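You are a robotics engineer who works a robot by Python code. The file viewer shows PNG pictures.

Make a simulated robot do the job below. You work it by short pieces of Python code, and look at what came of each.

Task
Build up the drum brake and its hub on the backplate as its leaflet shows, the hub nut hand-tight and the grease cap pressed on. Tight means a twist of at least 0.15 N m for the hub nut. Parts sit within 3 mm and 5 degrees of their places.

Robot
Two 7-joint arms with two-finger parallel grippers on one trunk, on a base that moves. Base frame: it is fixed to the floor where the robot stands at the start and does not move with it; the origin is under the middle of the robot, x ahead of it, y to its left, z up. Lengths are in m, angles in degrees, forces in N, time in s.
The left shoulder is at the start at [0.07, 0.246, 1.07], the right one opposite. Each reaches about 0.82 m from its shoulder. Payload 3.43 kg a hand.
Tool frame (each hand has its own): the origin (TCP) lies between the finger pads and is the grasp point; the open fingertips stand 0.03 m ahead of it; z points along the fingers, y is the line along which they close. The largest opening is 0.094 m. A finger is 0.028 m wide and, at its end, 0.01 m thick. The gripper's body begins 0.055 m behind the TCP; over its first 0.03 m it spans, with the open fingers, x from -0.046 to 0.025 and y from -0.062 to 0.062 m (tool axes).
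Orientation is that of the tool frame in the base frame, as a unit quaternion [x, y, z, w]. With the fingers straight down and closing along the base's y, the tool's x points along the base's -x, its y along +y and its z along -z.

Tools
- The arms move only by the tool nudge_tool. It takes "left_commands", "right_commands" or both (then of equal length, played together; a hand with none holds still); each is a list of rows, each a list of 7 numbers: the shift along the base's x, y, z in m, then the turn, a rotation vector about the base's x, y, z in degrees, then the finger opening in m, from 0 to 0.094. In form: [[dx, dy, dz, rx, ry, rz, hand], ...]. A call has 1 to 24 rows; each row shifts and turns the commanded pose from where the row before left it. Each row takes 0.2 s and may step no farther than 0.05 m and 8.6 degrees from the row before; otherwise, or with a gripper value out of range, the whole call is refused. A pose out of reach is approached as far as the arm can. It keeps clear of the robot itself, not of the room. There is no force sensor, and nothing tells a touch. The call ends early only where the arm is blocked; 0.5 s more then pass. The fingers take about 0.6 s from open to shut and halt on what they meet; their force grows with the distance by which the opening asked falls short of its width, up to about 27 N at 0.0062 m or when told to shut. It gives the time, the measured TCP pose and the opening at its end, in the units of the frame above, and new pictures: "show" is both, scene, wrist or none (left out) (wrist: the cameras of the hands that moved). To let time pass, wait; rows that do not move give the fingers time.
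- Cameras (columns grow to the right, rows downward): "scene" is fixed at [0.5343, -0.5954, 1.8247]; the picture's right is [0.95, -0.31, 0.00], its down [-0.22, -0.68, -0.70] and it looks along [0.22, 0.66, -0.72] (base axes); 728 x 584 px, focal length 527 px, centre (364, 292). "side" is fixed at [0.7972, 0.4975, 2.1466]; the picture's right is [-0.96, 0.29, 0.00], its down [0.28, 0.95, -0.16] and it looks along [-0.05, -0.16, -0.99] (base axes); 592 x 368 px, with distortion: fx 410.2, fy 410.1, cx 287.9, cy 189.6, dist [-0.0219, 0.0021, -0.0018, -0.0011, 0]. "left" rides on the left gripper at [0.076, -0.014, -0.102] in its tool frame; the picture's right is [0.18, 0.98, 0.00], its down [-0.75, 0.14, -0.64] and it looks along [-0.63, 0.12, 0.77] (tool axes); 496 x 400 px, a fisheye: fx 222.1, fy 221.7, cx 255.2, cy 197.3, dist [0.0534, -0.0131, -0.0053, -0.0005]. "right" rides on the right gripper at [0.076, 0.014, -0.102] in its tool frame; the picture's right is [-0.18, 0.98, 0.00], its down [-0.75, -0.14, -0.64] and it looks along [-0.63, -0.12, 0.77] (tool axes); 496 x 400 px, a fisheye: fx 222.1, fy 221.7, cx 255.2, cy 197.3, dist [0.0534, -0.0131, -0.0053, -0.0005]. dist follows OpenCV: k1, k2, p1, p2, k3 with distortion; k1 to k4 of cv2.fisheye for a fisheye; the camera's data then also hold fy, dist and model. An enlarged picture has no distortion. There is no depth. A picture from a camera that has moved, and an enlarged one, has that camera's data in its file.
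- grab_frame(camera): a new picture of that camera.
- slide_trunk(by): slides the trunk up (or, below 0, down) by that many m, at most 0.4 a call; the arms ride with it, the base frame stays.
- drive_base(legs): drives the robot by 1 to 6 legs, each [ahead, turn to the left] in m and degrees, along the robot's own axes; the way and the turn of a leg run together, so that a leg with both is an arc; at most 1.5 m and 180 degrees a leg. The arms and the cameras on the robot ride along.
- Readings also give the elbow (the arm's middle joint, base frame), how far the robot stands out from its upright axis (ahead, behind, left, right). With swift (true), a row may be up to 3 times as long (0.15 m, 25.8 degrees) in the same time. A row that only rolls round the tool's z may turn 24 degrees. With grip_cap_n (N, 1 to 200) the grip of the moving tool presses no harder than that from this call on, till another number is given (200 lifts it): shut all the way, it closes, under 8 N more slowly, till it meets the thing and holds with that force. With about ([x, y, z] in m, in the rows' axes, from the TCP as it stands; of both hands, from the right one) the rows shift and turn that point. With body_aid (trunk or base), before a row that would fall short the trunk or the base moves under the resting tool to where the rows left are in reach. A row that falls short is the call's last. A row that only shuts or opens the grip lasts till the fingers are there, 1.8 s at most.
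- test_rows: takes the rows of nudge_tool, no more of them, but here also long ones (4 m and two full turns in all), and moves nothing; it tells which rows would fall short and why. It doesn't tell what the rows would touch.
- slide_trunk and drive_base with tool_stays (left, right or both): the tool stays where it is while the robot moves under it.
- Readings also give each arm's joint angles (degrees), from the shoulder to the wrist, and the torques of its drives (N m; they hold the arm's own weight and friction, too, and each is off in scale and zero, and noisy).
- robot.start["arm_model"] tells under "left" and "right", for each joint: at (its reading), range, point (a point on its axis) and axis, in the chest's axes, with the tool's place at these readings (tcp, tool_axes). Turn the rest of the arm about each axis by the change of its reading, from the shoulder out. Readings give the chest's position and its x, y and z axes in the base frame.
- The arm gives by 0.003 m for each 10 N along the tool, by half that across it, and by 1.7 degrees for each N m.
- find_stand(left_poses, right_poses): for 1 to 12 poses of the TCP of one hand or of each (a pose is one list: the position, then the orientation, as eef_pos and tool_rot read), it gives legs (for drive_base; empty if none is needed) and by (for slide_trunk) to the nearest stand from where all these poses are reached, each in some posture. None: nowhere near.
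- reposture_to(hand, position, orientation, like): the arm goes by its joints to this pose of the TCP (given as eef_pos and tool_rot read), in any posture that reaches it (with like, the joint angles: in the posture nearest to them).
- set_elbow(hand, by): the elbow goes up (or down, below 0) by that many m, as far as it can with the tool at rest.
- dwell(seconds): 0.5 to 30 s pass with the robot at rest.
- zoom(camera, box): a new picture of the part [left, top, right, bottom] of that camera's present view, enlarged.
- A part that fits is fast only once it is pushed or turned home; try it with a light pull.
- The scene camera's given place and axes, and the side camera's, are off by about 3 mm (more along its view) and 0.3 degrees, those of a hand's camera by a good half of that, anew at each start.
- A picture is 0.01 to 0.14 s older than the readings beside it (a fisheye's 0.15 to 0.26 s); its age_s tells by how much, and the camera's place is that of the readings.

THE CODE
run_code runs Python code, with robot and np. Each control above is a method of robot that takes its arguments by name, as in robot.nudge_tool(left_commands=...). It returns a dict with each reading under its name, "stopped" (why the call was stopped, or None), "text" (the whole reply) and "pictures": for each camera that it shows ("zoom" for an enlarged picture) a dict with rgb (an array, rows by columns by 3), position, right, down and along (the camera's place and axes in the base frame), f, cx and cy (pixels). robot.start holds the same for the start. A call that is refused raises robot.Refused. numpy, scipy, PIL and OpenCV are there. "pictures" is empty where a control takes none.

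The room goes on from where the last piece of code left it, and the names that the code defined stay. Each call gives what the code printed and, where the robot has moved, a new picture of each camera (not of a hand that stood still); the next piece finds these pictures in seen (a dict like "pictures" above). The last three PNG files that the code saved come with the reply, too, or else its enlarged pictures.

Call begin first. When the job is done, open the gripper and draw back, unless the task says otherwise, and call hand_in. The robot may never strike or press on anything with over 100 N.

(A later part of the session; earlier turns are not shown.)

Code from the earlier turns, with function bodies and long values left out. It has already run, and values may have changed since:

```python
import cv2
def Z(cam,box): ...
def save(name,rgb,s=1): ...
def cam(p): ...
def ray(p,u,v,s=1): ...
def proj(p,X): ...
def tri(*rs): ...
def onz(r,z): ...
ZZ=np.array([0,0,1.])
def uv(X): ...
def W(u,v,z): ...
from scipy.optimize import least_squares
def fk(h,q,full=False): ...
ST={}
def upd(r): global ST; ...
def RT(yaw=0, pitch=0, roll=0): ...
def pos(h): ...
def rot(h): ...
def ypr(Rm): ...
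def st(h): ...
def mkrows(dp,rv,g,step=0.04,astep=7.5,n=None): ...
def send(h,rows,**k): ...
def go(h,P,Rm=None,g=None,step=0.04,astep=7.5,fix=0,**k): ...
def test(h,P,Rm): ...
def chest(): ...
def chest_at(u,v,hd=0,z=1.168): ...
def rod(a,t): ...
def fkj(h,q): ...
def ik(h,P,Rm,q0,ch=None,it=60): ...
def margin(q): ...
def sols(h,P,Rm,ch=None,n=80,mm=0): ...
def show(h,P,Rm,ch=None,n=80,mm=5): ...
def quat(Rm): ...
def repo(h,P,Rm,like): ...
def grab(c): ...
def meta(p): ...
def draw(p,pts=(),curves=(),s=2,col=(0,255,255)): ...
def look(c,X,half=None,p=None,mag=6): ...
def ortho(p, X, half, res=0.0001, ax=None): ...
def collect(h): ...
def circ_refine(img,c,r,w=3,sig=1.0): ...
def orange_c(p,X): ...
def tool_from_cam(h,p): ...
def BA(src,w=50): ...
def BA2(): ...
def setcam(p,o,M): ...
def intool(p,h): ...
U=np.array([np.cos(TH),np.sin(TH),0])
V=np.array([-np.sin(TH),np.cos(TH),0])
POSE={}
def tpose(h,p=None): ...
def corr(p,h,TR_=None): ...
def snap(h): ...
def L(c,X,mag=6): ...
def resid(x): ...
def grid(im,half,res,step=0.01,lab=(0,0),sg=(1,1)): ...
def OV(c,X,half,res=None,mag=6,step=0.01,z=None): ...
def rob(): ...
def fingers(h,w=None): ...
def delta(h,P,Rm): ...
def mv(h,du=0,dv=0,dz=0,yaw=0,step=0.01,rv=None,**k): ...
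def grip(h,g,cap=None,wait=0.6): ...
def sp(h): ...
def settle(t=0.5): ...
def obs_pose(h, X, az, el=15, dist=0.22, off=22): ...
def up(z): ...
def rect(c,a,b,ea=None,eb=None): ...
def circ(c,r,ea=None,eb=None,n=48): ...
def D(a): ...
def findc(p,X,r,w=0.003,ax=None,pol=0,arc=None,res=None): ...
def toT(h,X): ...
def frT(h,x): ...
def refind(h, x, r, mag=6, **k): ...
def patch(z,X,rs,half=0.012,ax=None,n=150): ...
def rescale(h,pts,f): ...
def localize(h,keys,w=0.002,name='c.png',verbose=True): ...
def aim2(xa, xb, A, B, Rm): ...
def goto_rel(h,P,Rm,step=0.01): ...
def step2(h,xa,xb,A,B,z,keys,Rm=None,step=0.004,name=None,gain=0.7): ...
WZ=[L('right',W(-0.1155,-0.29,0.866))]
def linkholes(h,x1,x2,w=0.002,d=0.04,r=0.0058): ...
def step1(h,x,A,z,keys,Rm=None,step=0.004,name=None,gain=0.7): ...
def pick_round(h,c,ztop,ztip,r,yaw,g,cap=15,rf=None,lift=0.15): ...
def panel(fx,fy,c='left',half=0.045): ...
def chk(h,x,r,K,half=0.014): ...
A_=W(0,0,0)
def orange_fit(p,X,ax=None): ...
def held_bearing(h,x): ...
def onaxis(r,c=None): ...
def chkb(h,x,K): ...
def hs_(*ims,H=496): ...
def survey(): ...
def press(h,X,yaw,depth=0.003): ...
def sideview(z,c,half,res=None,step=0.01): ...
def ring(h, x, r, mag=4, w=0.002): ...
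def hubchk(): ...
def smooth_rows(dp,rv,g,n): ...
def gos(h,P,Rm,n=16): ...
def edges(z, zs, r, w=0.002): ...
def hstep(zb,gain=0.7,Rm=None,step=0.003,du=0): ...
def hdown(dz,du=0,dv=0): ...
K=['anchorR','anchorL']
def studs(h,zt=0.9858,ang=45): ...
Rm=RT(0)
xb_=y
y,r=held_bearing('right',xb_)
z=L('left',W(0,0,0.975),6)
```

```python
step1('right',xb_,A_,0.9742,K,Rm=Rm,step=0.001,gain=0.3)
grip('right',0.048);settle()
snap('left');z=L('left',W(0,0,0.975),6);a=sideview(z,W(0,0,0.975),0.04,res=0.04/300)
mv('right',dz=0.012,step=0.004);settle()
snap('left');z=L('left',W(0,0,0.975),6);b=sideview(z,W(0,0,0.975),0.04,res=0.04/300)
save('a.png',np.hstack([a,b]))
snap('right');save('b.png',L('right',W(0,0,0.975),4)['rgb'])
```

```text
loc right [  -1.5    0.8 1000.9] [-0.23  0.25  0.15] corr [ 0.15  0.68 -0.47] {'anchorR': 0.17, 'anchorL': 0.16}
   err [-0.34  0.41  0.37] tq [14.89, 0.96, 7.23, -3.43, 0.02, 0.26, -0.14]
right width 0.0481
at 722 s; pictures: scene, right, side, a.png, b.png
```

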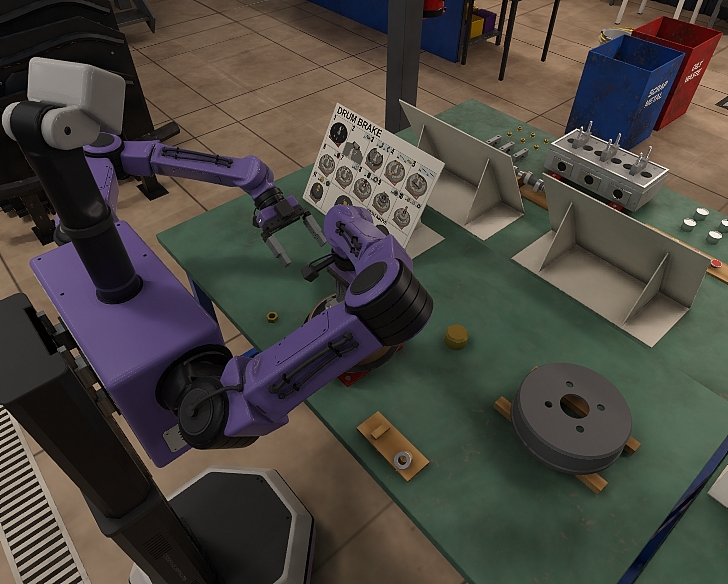

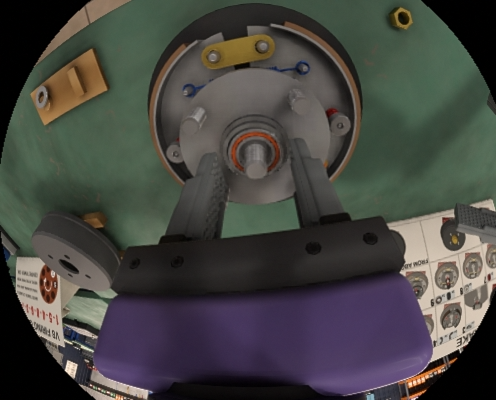

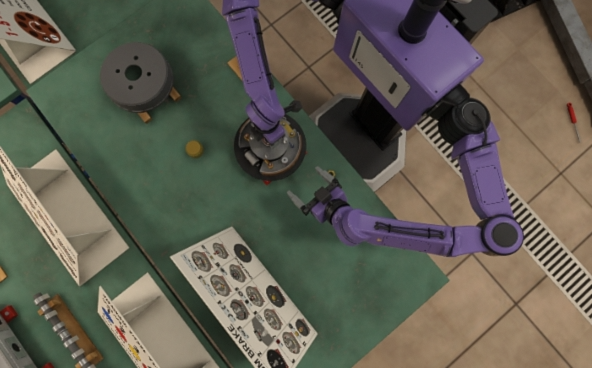

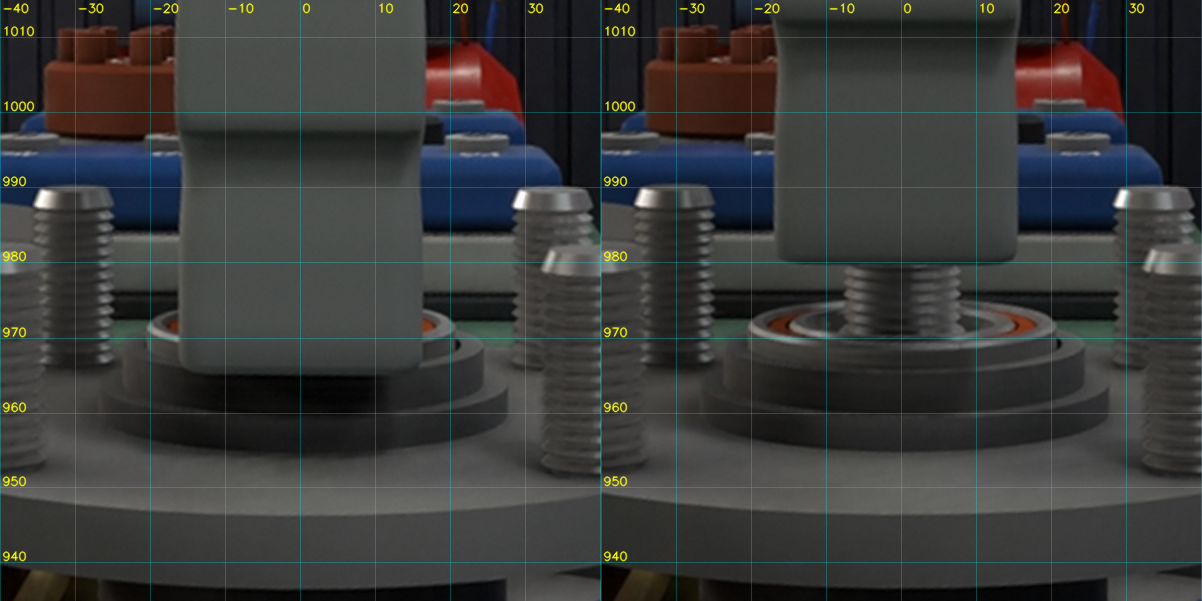

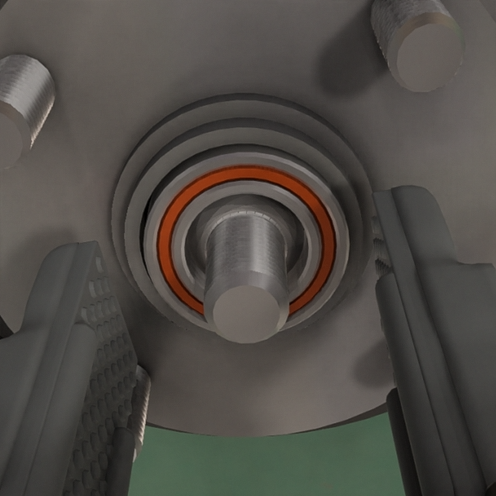

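```python
grip('right',0.026);settle();localize('right',K,name=None)
goto_rel('right',W(0,0,0.9715+0.0302+0.002),Rm,0.003);settle();localize('right',K,name=None);print(ST['right_joint torques'])
z0=POSE['right'][0][2]
mv('right',dz=-(z0-(0.9715+0.0302))-0.003,step=0.001);settle();localize('right',K,name=None);print(ST['right_joint torques'])
snap('left');z=L('left',W(0,0,0.975),6);a=sideview(z,W(0,0,0.975),0.04,res=0.04/300)
mv('right',dz=0.008,step=0.002);mv('right',dz=0.05,step=0.02);settle()
snap('left');z=L('left',W(0,0,0.975),6);b=sideview(z,W(0,0,0.975),0.04,res=0.04/300)
save('a.png',np.hstack([a,b]))
```

```text
right width 0.0256
loc right [  -1.2    1.2 1012.5] [-0.26  0.17  0.04] corr [ 0.4   0.47 -0.39] {'anchorR': 0.25, 'anchorL': 0.36}
loc right [  -0.4    0.3 1004.1] [0.36 0.15 0.08] corr [ 0.48  1.03 -0.13] {'anchorR': 0.15, 'anchorL': 0.23}
[14.86, 1.36, 6.77, -3.5, -0.33, 0.02, -0.16]
loc right [   0.1   -0.1 1001.9] [0.34 0.31 0.14] corr [-0.25  0.15 -0.25] {'anchorR': 0.21, 'anchorL': 0.18}
[11.86, 0.79, 4.31, -2.08, -0.19, -0.03, -0.12]
at 729 s; pictures: scene, right, side, a.png
```

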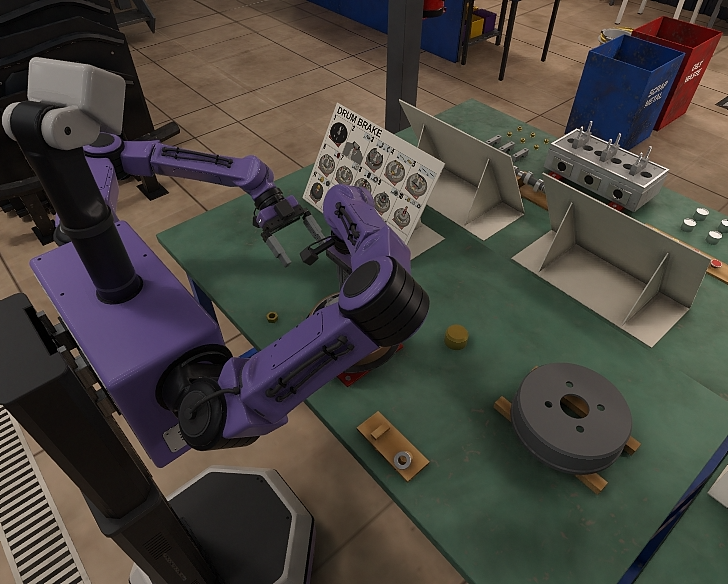

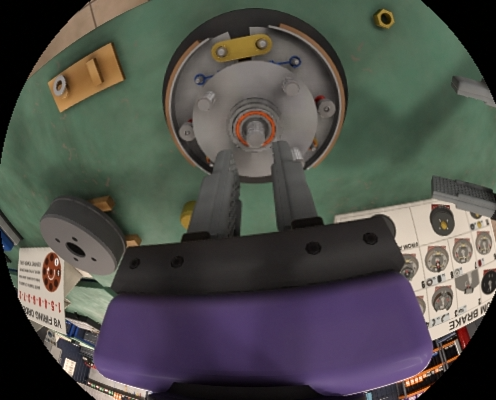

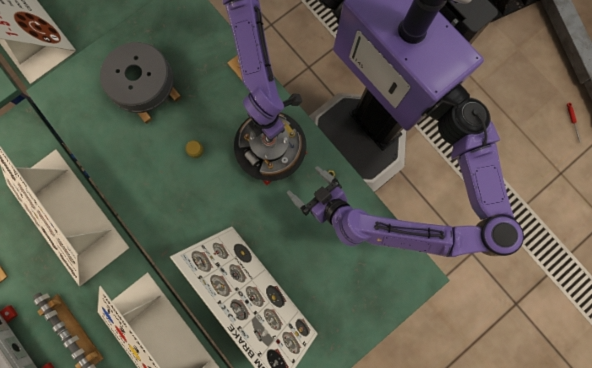

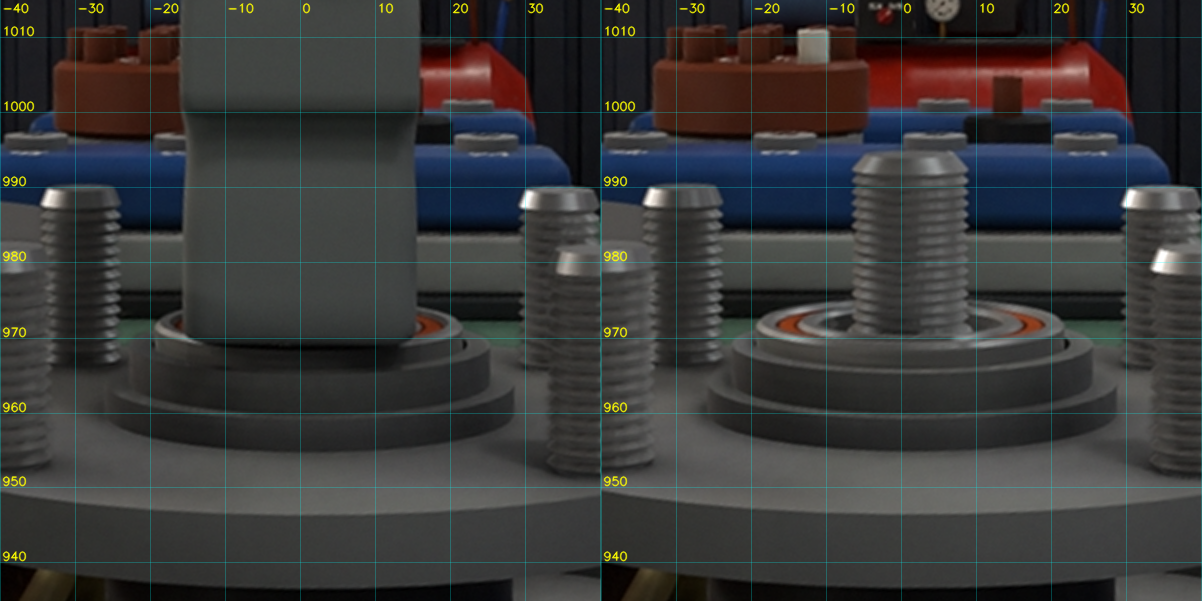

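```python
Xw=W(-0.1155,-0.290,0.866)
print(test('right',W(-0.11,-0.29,0.99),RT(0)))
go('right',W(-0.05,-0.15,1.07),RT(0),g=0.05,step=0.03)
go('right',W(-0.11,-0.29,0.97),RT(0),step=0.03);settle();sp('right')
z1=L('right',Xw,6);save('a.png',z1['rgb'])
save('b.png',OV('right',Xw,0.03,z=z1))
WZ2=[z1]
```

```text
every row is in reach
None
right uvz [-110.6 -290.   970.4] ypr [-0.04 -0.33 -0.09] w 0.0499 q [ 146  109   38  136  -52 -131   81] tq [5.52, -8.07, 6.62, 1.72, -0.23, 0.0, -0.16]
at 733 s; pictures: scene, right, side, a.png, b.png
```

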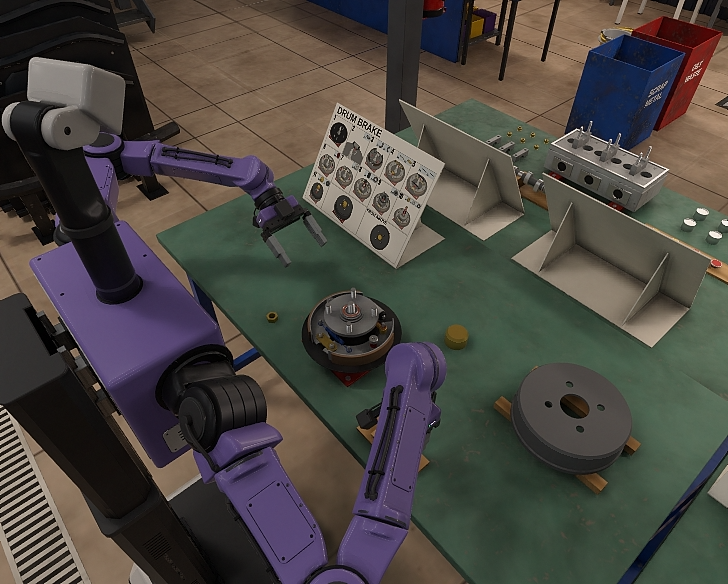

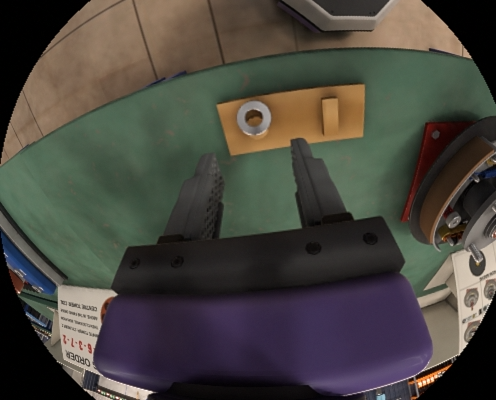

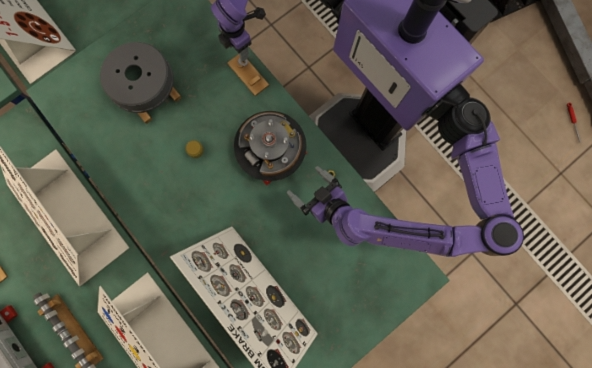

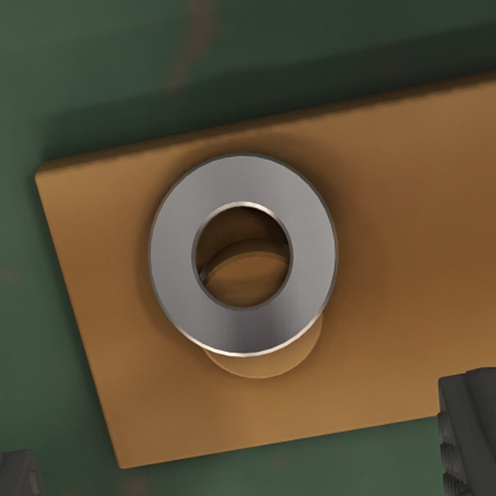

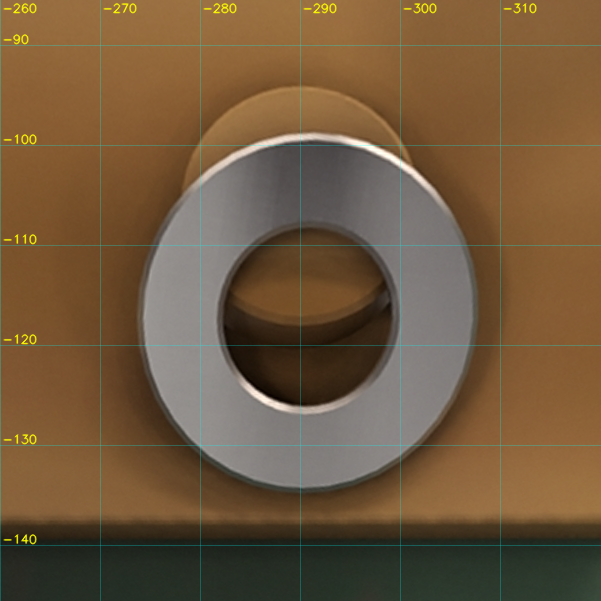

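```python
go('right',W(-0.06,-0.22,0.93),RT(0),step=0.03);settle();sp('right')
z2=L('right',Xw,6)
go('right',W(-0.06,-0.37,0.93),RT(0),step=0.03);settle();sp('right')
z3=L('right',Xw,6)
WZ2=[z1,z2,z3]
save('a.png',np.hstack([z2['rgb'],z3['rgb']]))
print(type(WZ),len(WZ))
```

```text
right uvz [ -58.3 -219.7  929.6] ypr [-0.09  0.04 -0.38] w 0.0499 q [143  71  25 130 -63 -83  73] tq [9.23, -4.71, 6.71, -0.27, -0.32, 0.08, -0.15]
right uvz [ -59.9 -370.3  931.2] ypr [0.39 0.07 0.21] w 0.0499 q [ 149  107   31  118  -64 -117   58] tq [7.08, -9.38, 8.12, 2.32, -0.26, 0.04, -0.09]
<class 'list'> 2
at 738 s; pictures: scene, right, side, a.png
```

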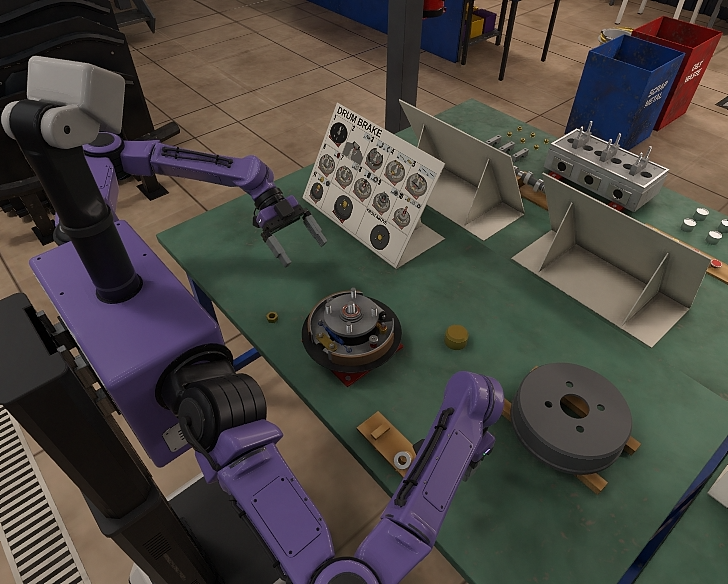

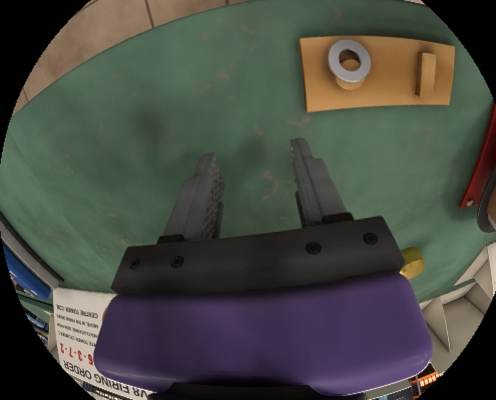

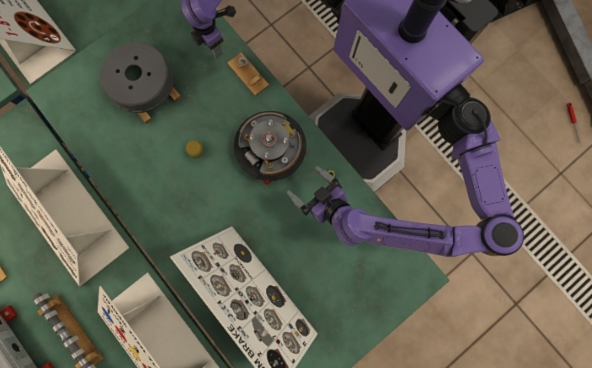

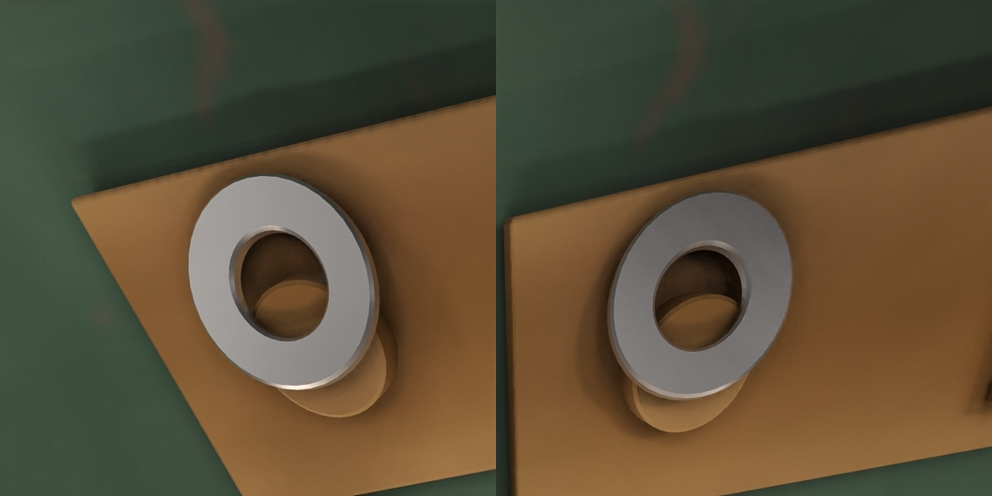

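```python
def wcont(z):
    im=cv2.GaussianBlur(z['rgb'],(0,0),1.0).astype(float)
    m=((im[...,2]>0.85*im[...,0])&(im[...,0]>0.85*im[...,1])&(im[...,2]>62)).astype(np.uint8)
    m=cv2.morphologyEx(m,cv2.MORPH_OPEN,np.ones((5,5),np.uint8))
    cs,hi=cv2.findContours(m,cv2.RETR_CCOMP,cv2.CHAIN_APPROX_NONE)
    cs=sorted(cs,key=lambda c:-cv2.contourArea(c))
    c0=[c[:,0].astype(float) for c in cs if np.linalg.norm(c[:,0].mean(0)-248)<90][:2]
    return c0
C=[wcont(z) for z in WZ2];print([[len(c) for c in cc] for cc in C])
```

```text
[[546, 295], [556, 301], [539, 292]]
at 738 s; pictures: none, as the robot has not moved
```

```python
def rays(z,pts):
    o,M=cam(z);d=np.c_[(pts[:,0]-z['cx'])/z['f'],(pts[:,1]-z['cy'])/z['f'],np.ones(len(pts))]@M
    return o,d/np.linalg.norm(d,axis=1)[:,None]
RS=[[rays(z,c) for c in cc] for z,cc in zip(WZ2,C)]
def wres(x):
    c=W(*x[:3]);n=ZZ+x[3]*U+x[4]*V;n/=np.linalg.norm(n);out=[]
    for i,rr in enumerate(RS):
        for k,(o,d) in enumerate(rr):
            o=o+x[7+3*i:10+3*i]
            t=((c-o)@n)/(d@n);p=o+t[:,None]*d;out.append((np.linalg.norm(p-c,axis=1)-x[5+k])[::3]/0.0002)
    return np.r_[np.concatenate(out),x[7:]/0.0001]
s=least_squares(wres,np.r_[-0.1155,-0.29,0.866,-0.4,0,0.0165,0.009,np.zeros(9)],loss='cauchy',x_scale=1e-3)
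x=s.x;print((x[:3]*1000).round(2),np.degrees(np.arctan(x[3:5])).round(2),(x[5:7]*1000).round(2),(x[7:]*1000).round(2),np.median(np.abs(s.fun))*0.2)
wc=W(*x[:3]);wn=ZZ+x[3]*U+x[4]*V;wn/=np.linalg.norm(wn);ea=np.cross(V,wn);ea/=np.linalg.norm(ea);eb=np.cross(wn,ea)
save('a.png',np.hstack([draw(z,curves=[circ(wc,x[5],ea,eb),circ(wc,x[6],ea,eb),circ(wc-0.003*wn,0.017,ea,eb)],s=1) for z in WZ2]))
```

```text
[-117.09 -290.38  868.09] [-21.2   -0.83] [16.41  8.84] [ 0.7   0.52  0.01  0.   -0.01 -0.03 -0.57 -0.01  0.02] 0.0683082920369324
at 738 s; pictures: a.png
```

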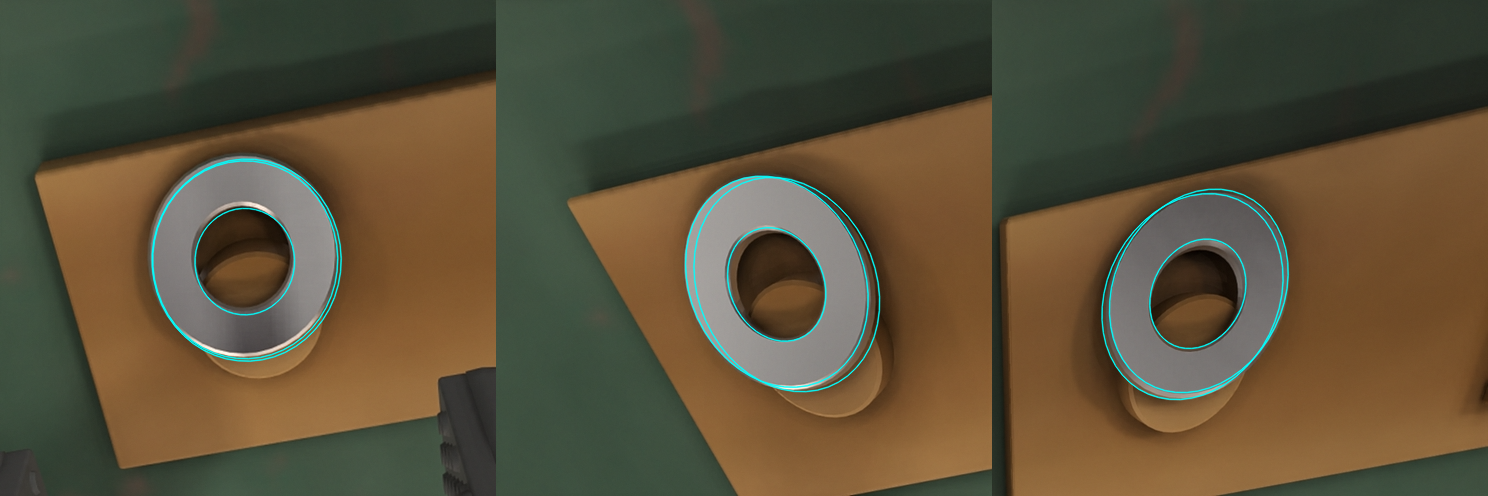

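```python
Rw=RT(0,21.2,0)
print(Rw[:,2]@U,Rw[:,2]@V,Rw[:,2]@ZZ, Rw[:,0]@U)
xw=np.array([0.004,0,0.0262])
Pg=wc-Rw@xw
print(uv(Pg))
go('right',W(-0.12,-0.29,0.96),RT(0,10),step=0.03);settle()
test('right',Pg,Rw)
go('right',Pg+0.03*wn,Rw,step=0.02,astep=5,g=0.046);settle();sp('right')
z=L('right',wc,5);save('a.png',draw(z,curves=[circ(wc,0.01641,ea,eb),circ(wc,0.00884,ea,eb)],s=1))
```

```text
0.3616245700820924 -1.146812886391732e-17 -0.9323238012155123 -0.9323238012155124
[-0.1228 -0.2904  0.894 ]
right hand would fall short: row 1 (row 1: joint 4 at its end (1 is at the shoulder); short by 0.066 m and 12.0 degrees; the last pose is in reach with the trunk moved by 0.05 m; with body_aid the robot looks for a place from which the rows are in reach)
right uvz [-118.4 -289.5  959.8] ypr [-0.16 10.08  0.1 ] w 0.0458 q [ 139  121   45  144  -67 -123   72] tq [3.85, -5.94, 6.07, 2.52, -0.38, 0.04, -0.13]
at 740 s; pictures: scene, right, side, a.png
```

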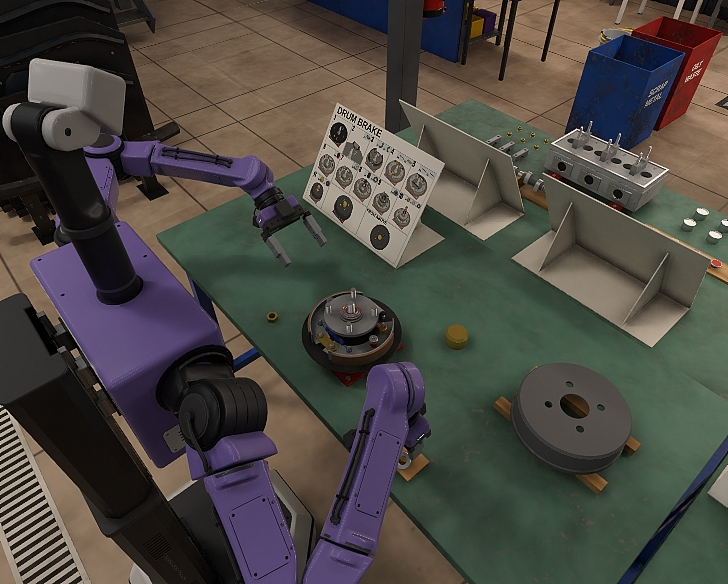

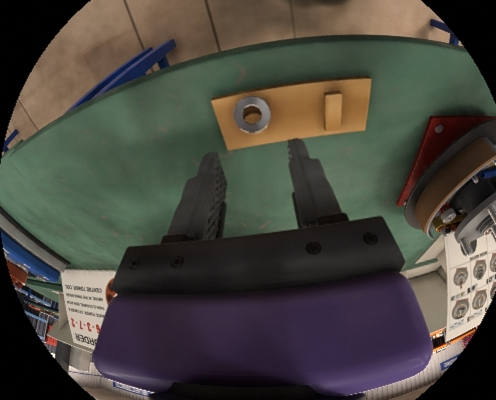

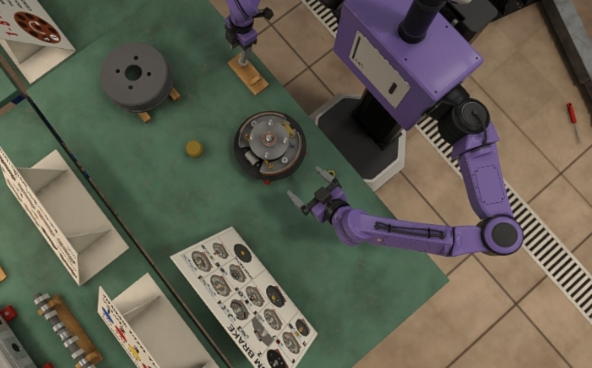

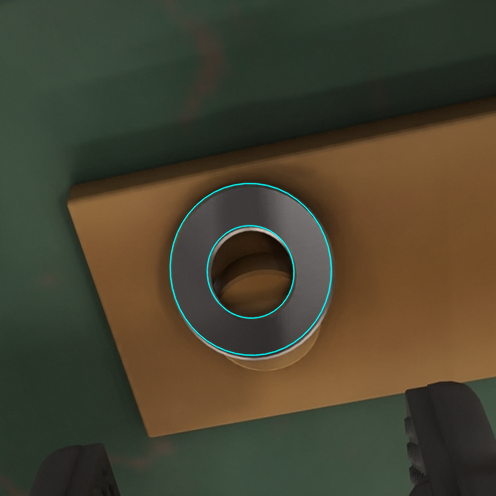

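```python
r=upd(robot.drive_base(legs=[[-0.08,0]],tool_stays='both'));print(r['stopped']);rob();sp('right');sp('left')
test('right',Pg,Rw)
go('right',Pg+0.03*wn,Rw,step=0.02,astep=5,g=0.046);settle();sp('right')
z=L('right',wc,5);save('a.png',draw(z,curves=[circ(wc,0.01641,ea,eb),circ(wc,0.00884,ea,eb)],s=1))
```

```text
None
robot u,v [-0.521  0.078] heading 0.2 chest z 1.1634
right uvz [-118.2 -289.6  959.9] ypr [-0.14  9.99  0.11] w 0.0458 q [ 150   98   29  129  -69 -104   67] tq [8.06, -7.06, 7.77, 1.23, -0.42, 0.07, -0.14]
left uvz [   9.1  195.  1029.1] ypr [-88.27  56.6    0.03] w 0.0938 q [ 95  55  79  97 -19 -60 -54] tq [13.87, -0.78, 8.07, -0.78, 0.7, 0.52, -0.07]
every row is in reach
right uvz [-134.3 -291.   922.2] ypr [ 0.04 20.99 -0.23] w 0.0458 q [144 118  30 137 -93 -98  59] tq [5.6, -6.44, 6.56, 3.45, -0.45, 0.12, -0.1]
at 744 s; pictures: scene, right, side, a.png
```

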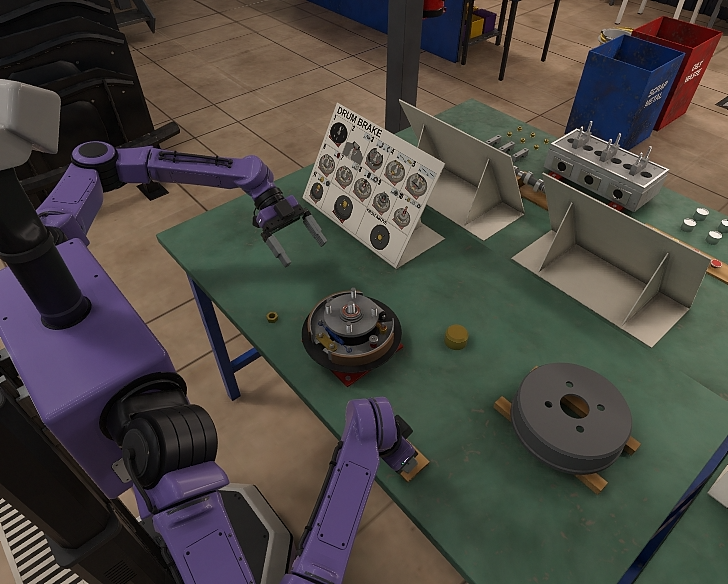

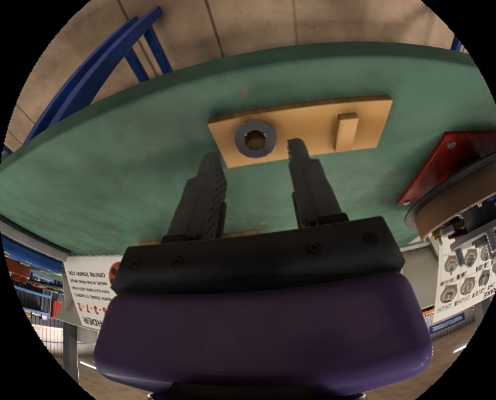

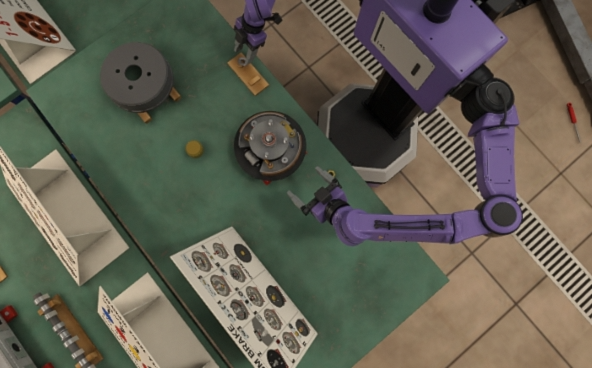

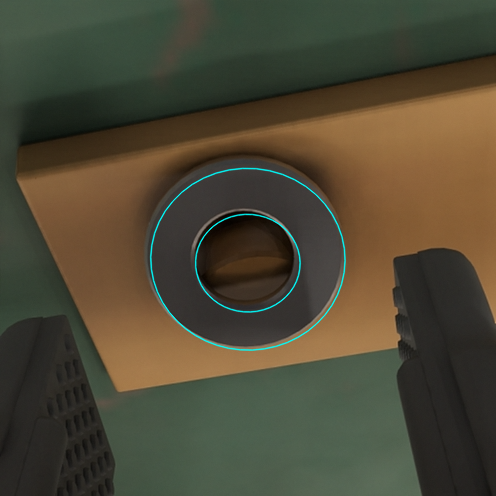

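```python
go('right',Pg+0.005*wn,Rw,step=0.008);settle();sp('right')
x0=toT('right',wc);print(x0*1000)
y,r,z=ring('right',x0,0.00884,mag=5);print(y*1000,r*1000)
y2,r2,z=ring('right',x0,0.01641,mag=4);print(y2*1000,r2*1000)
save('a.png',draw(z,curves=[circ(frT('right',y),r,ea,eb),circ(frT('right',y2),r2,ea,eb)],s=2))
```

```text
right uvz [-125.1 -291.   897.8] ypr [ 0.01 21.39  0.2 ] w 0.0458 q [146 118  23 134 -99 -92  57] tq [5.57, -7.31, 6.87, 3.93, -0.5, 0.12, -0.1]
[ 3.3338  0.5278 30.5849]
[ 4.8708 -0.0687 30.5849] 8.37960700540294
[ 4.443  -0.0438 30.5849] 16.3080441544308
at 746 s; pictures: scene, right, side, a.png
```

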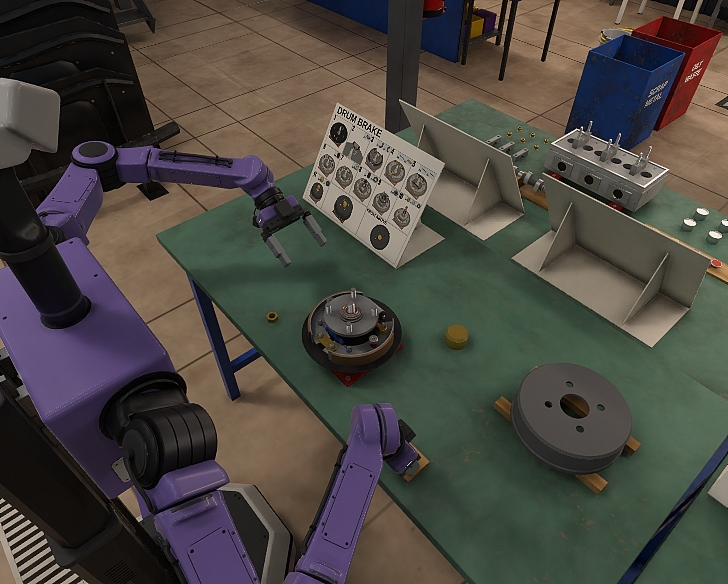

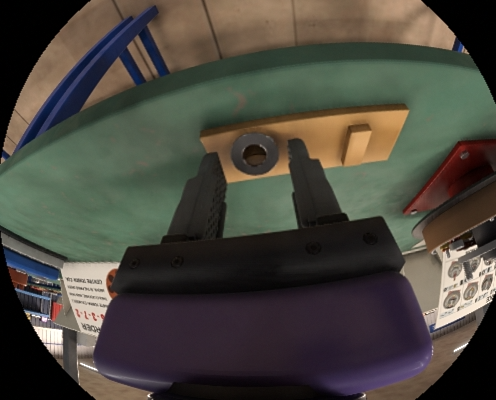

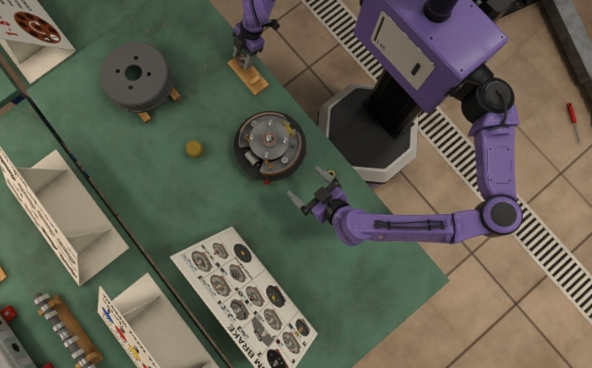

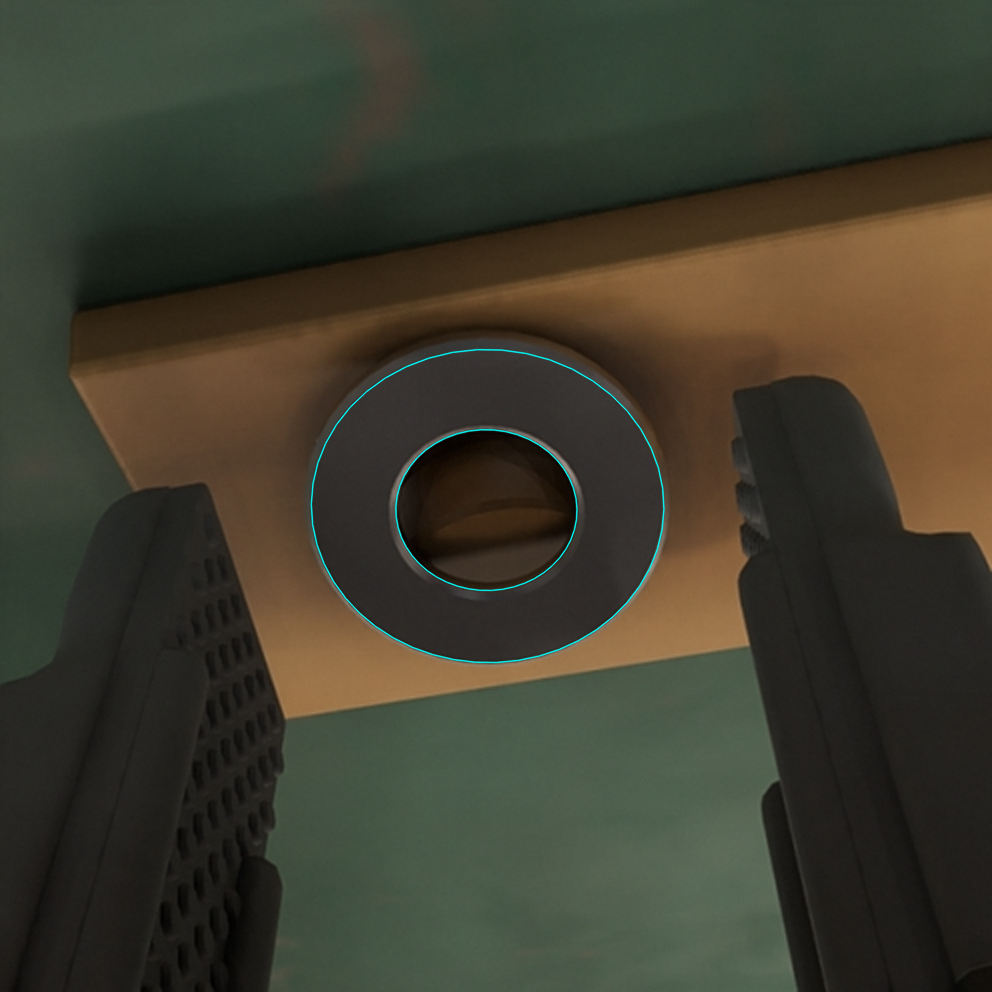

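```python
T,Rt=POSE['right']
goto_rel('right',T+Rt@np.array([0.0003,0,0.0046]),None,0.002);settle();sp('right')
grip('right',0.0,cap=12);sp('right')
y2,r2,z=ring('right',np.array([0.0042,0,0.026]),0.01641,mag=4);print(y2*1000,r2*1000)
a=draw(z,curves=[circ(frT('right',y2),r2,ea,eb)],s=1)
T,Rt=POSE['right'];goto_rel('right',T+0.015*wn,None,0.005);mv('right',dz=0.05,step=0.02);settle();sp('right')
y2,r2,z=ring('right',y2,0.01641,mag=4);print(y2*1000,r2*1000)
b=draw(z,curves=[circ(frT('right',y2),r2,ea,eb)],s=1);save('a.png',np.hstack([a,b]))
```

```text
right uvz [-123.6 -288.5  893.7] ypr [-0.06 21.45  0.2 ] w 0.0458 q [ 146  117   22  133 -100  -91   57] tq [5.67, -6.23, 6.68, 4.01, -0.39, 0.19, -0.09]
right width 0.0331
right uvz [-123.5 -288.6  893.4] ypr [-0.08 21.39  0.22] w 0.0331 q [ 146  117   22  133 -100  -91   57] tq [5.29, -6.82, 6.39, 4.36, -0.46, 0.19, -0.21]
[ 3.88   -0.4343 26.    ] 16.826739063163703
right uvz [-129.6 -290.7  958.3] ypr [-0.04 21.33  0.21] w 0.0331 q [ 144  115   35  138  -85 -102   62] tq [5.82, -6.47, 6.5, 2.72, -0.49, 0.15, -0.14]
[ 3.8764 -0.3987 26.    ] 16.865274650448164
at 752 s; pictures: scene, right, side, a.png
```

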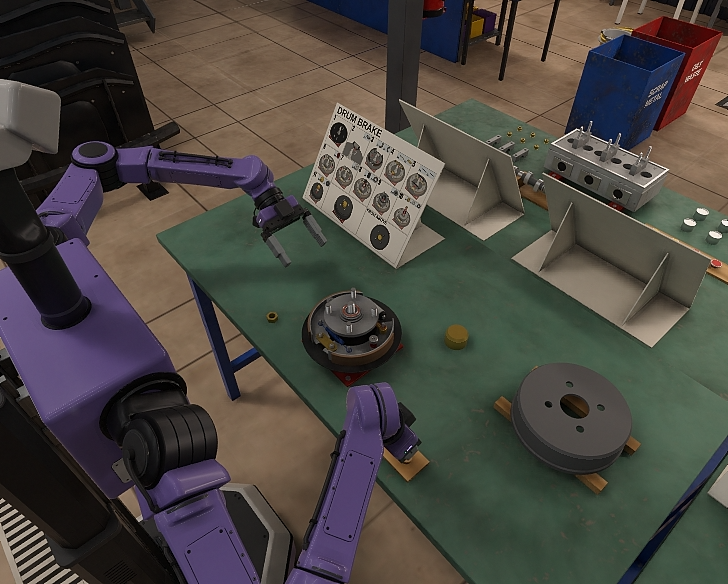

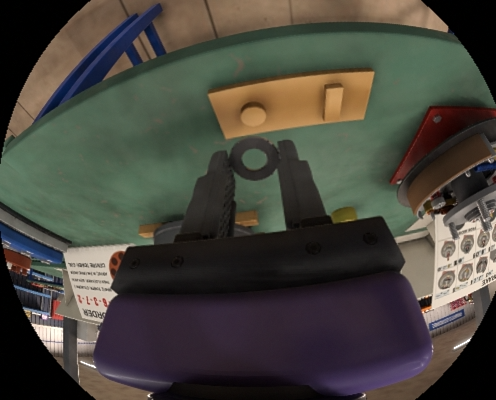

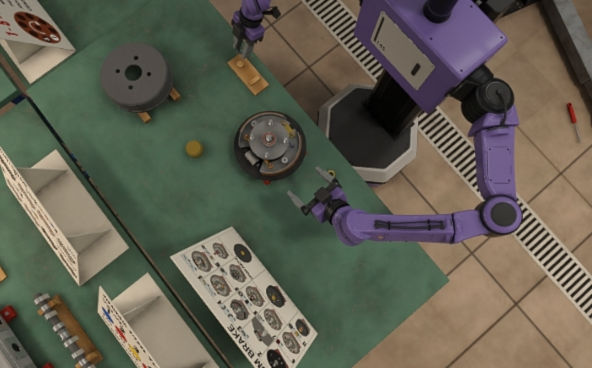

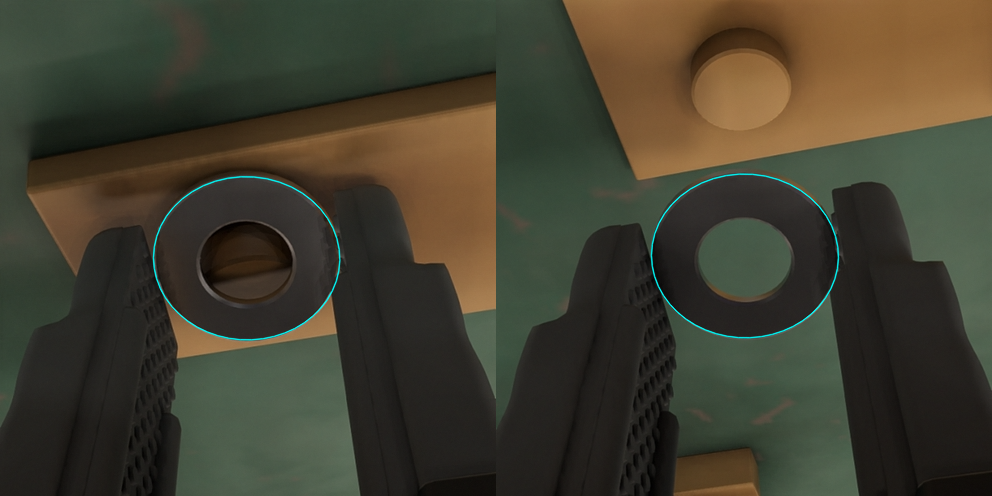

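```python
xw_=y2.copy();Rm=RT(0)
go('right',W(-0.10,-0.27,1.06),RT(0,10),step=0.02,astep=4)
go('right',W(0,0,1.03)-Rm@xw_,Rm,step=0.025,astep=4);settle()
localize('right',K,name='c.png')
step1('right',xw_,A_,1.005,K,Rm=Rm,step=0.008,gain=1.0,name='c.png')
y2,r2,z=ring('right',xw_,0.01641,mag=4);print(y2*1000,r2*1000)
y,r,z=ring('right',xw_,0.0088,mag=5);print(y*1000,r*1000)
save('b.png',draw(z,curves=[circ(frT('right',y2),r2),circ(frT('right',y),r)],s=2))
snap('left');z=L('left',W(0,0,0.99),6);save('a.png',sideview(z,W(0,0,0.99),0.035))
```

```text
loc right [   6.8    2.8 1056.7] [ 0.39 -0.15 -0.13] corr [-0.53  1.09 -0.65] {'anchorR': 0.43, 'anchorL': 0.29}
loc right [   3.2   -0.5 1030.8] [-0.06  0.09  0.19] corr [-0.41 -0.14 -0.66] {'anchorR': 0.38, 'anchorL': 0.31}
   err [-0.6  -0.82 -0.26] tq [17.75, 1.16, 7.38, -4.25, -0.24, -0.03, -0.1]
[ 3.2709 -0.5305 26.    ] 16.43829564197021
[ 3.8884 -0.4647 26.    ] 8.490709208879641
at 759 s; pictures: scene, right, side, c.png, b.png, a.png
```

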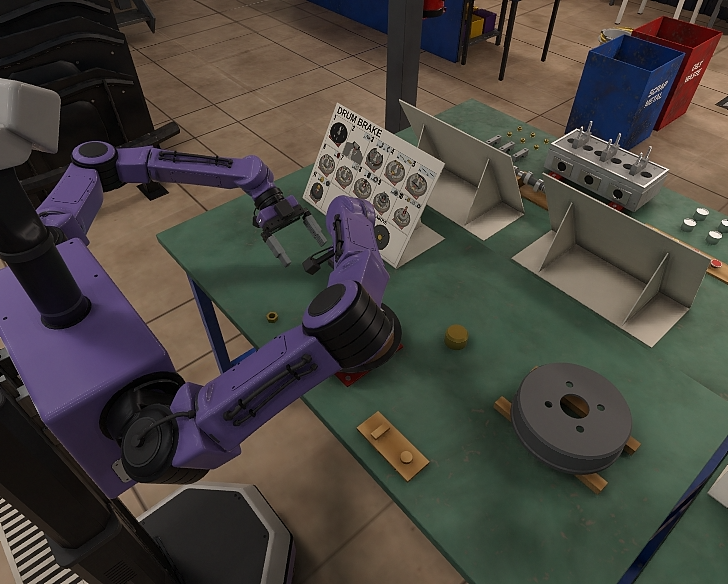

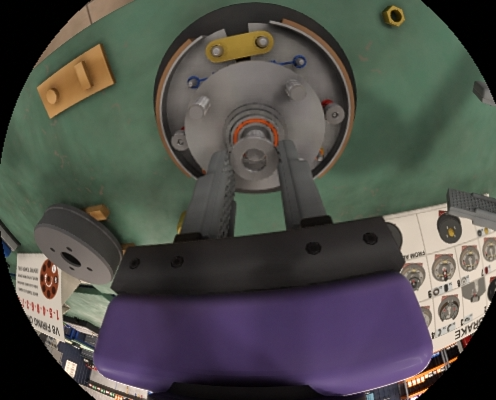

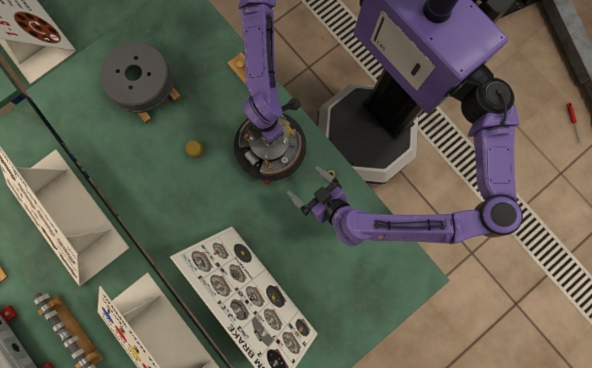

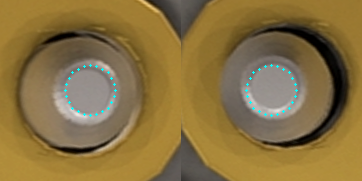

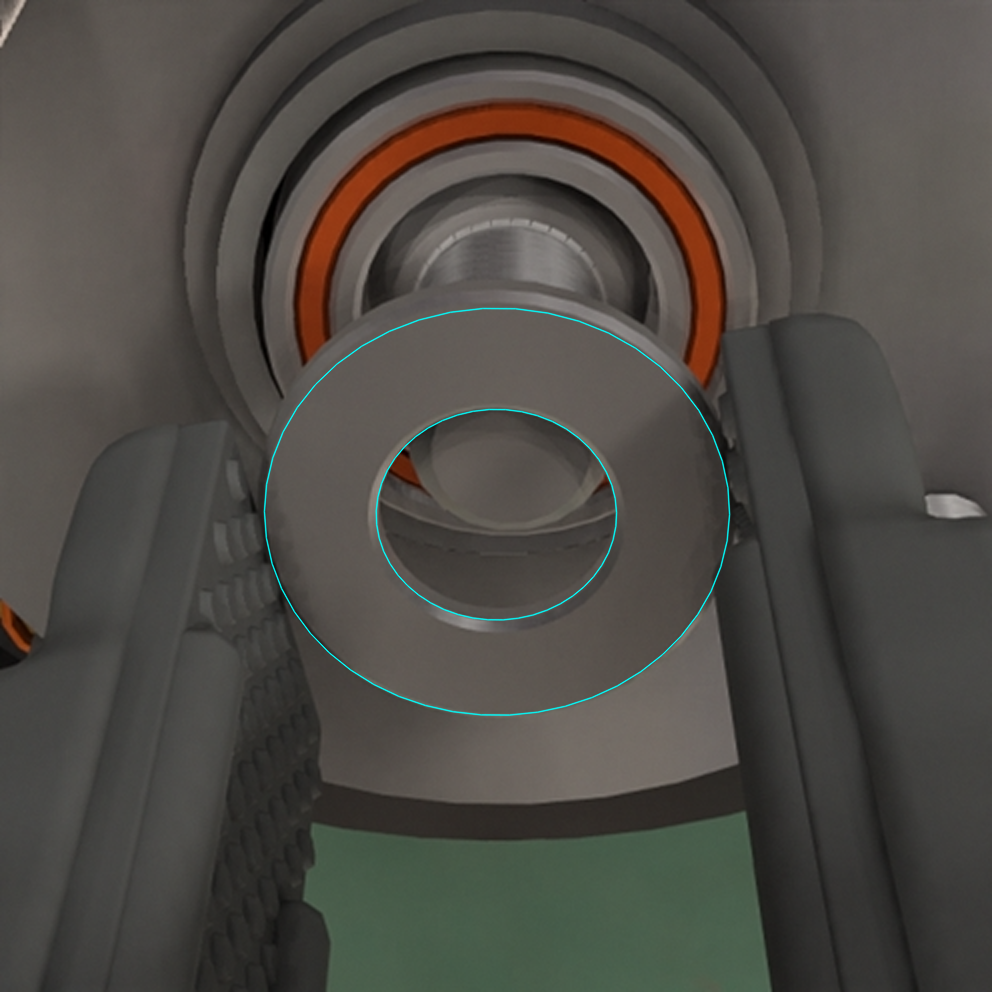

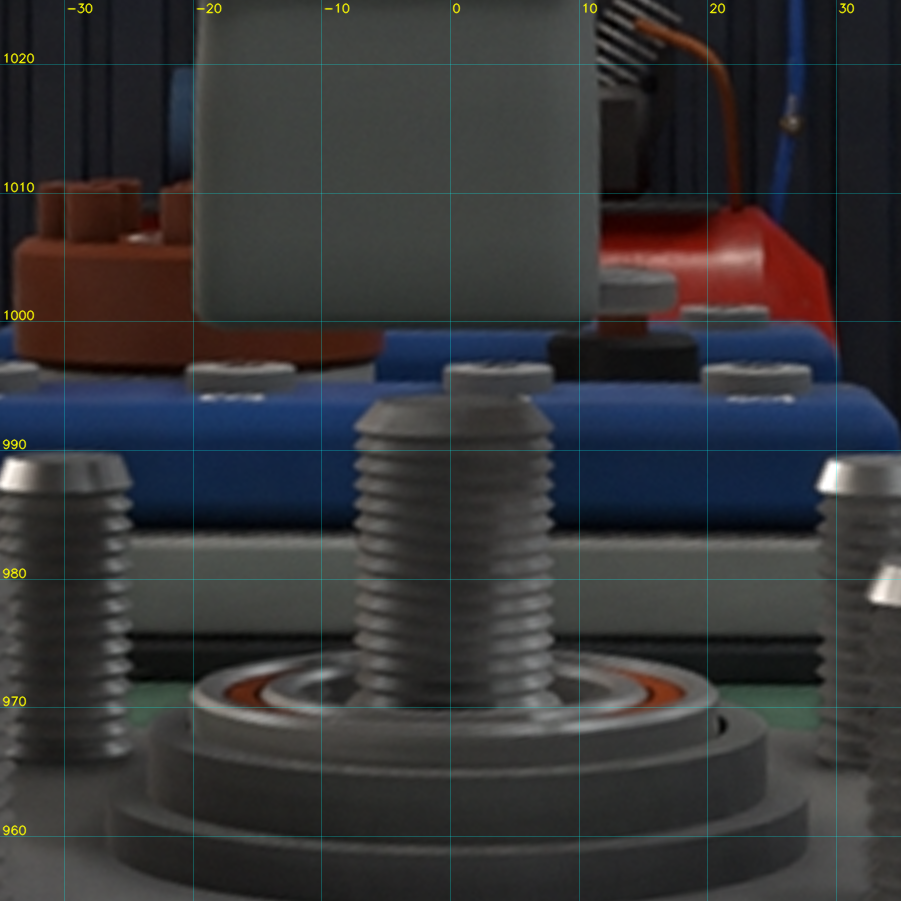

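```python
xw_=np.array([0.0034,-0.0005,0.0262])
step1('right',xw_,A_,0.999,K,Rm=Rm,step=0.002)
step1('right',xw_,A_,0.996,K,Rm=Rm,step=0.001)
y2,r2,z=ring('right',xw_,0.01641,mag=4);print(y2*1000,r2*1000)
save('b.png',z['rgb'])
snap('left');z=L('left',W(0,0,0.99),6);save('a.png',sideview(z,W(0,0,0.99),0.035,res=0.035/300))
```

```text
loc right [   2.7    0.3 1024.6] [-0.08  0.1   0.2 ] corr [-0.19  0.45 -0.1 ] {'anchorR': 0.18, 'anchorL': 0.17}
   err [-0.61 -0.09 -0.64] tq [17.56, 1.53, 7.22, -4.37, -0.23, 0.04, -0.14]
loc right [   2.5    0.1 1023.3] [-0.09 -0.14 -0.19] corr [-0.59  0.19 -0.13] {'anchorR': 0.21, 'anchorL': 0.16}
   err [-0.97 -0.52  1.12] tq [17.25, 1.13, 7.18, -3.94, -0.3, 0.03, -0.08]
[ 3.1392 -0.5407 26.2   ] 16.472572477739277
at 762 s; pictures: scene, right, side, b.png, a.png
```

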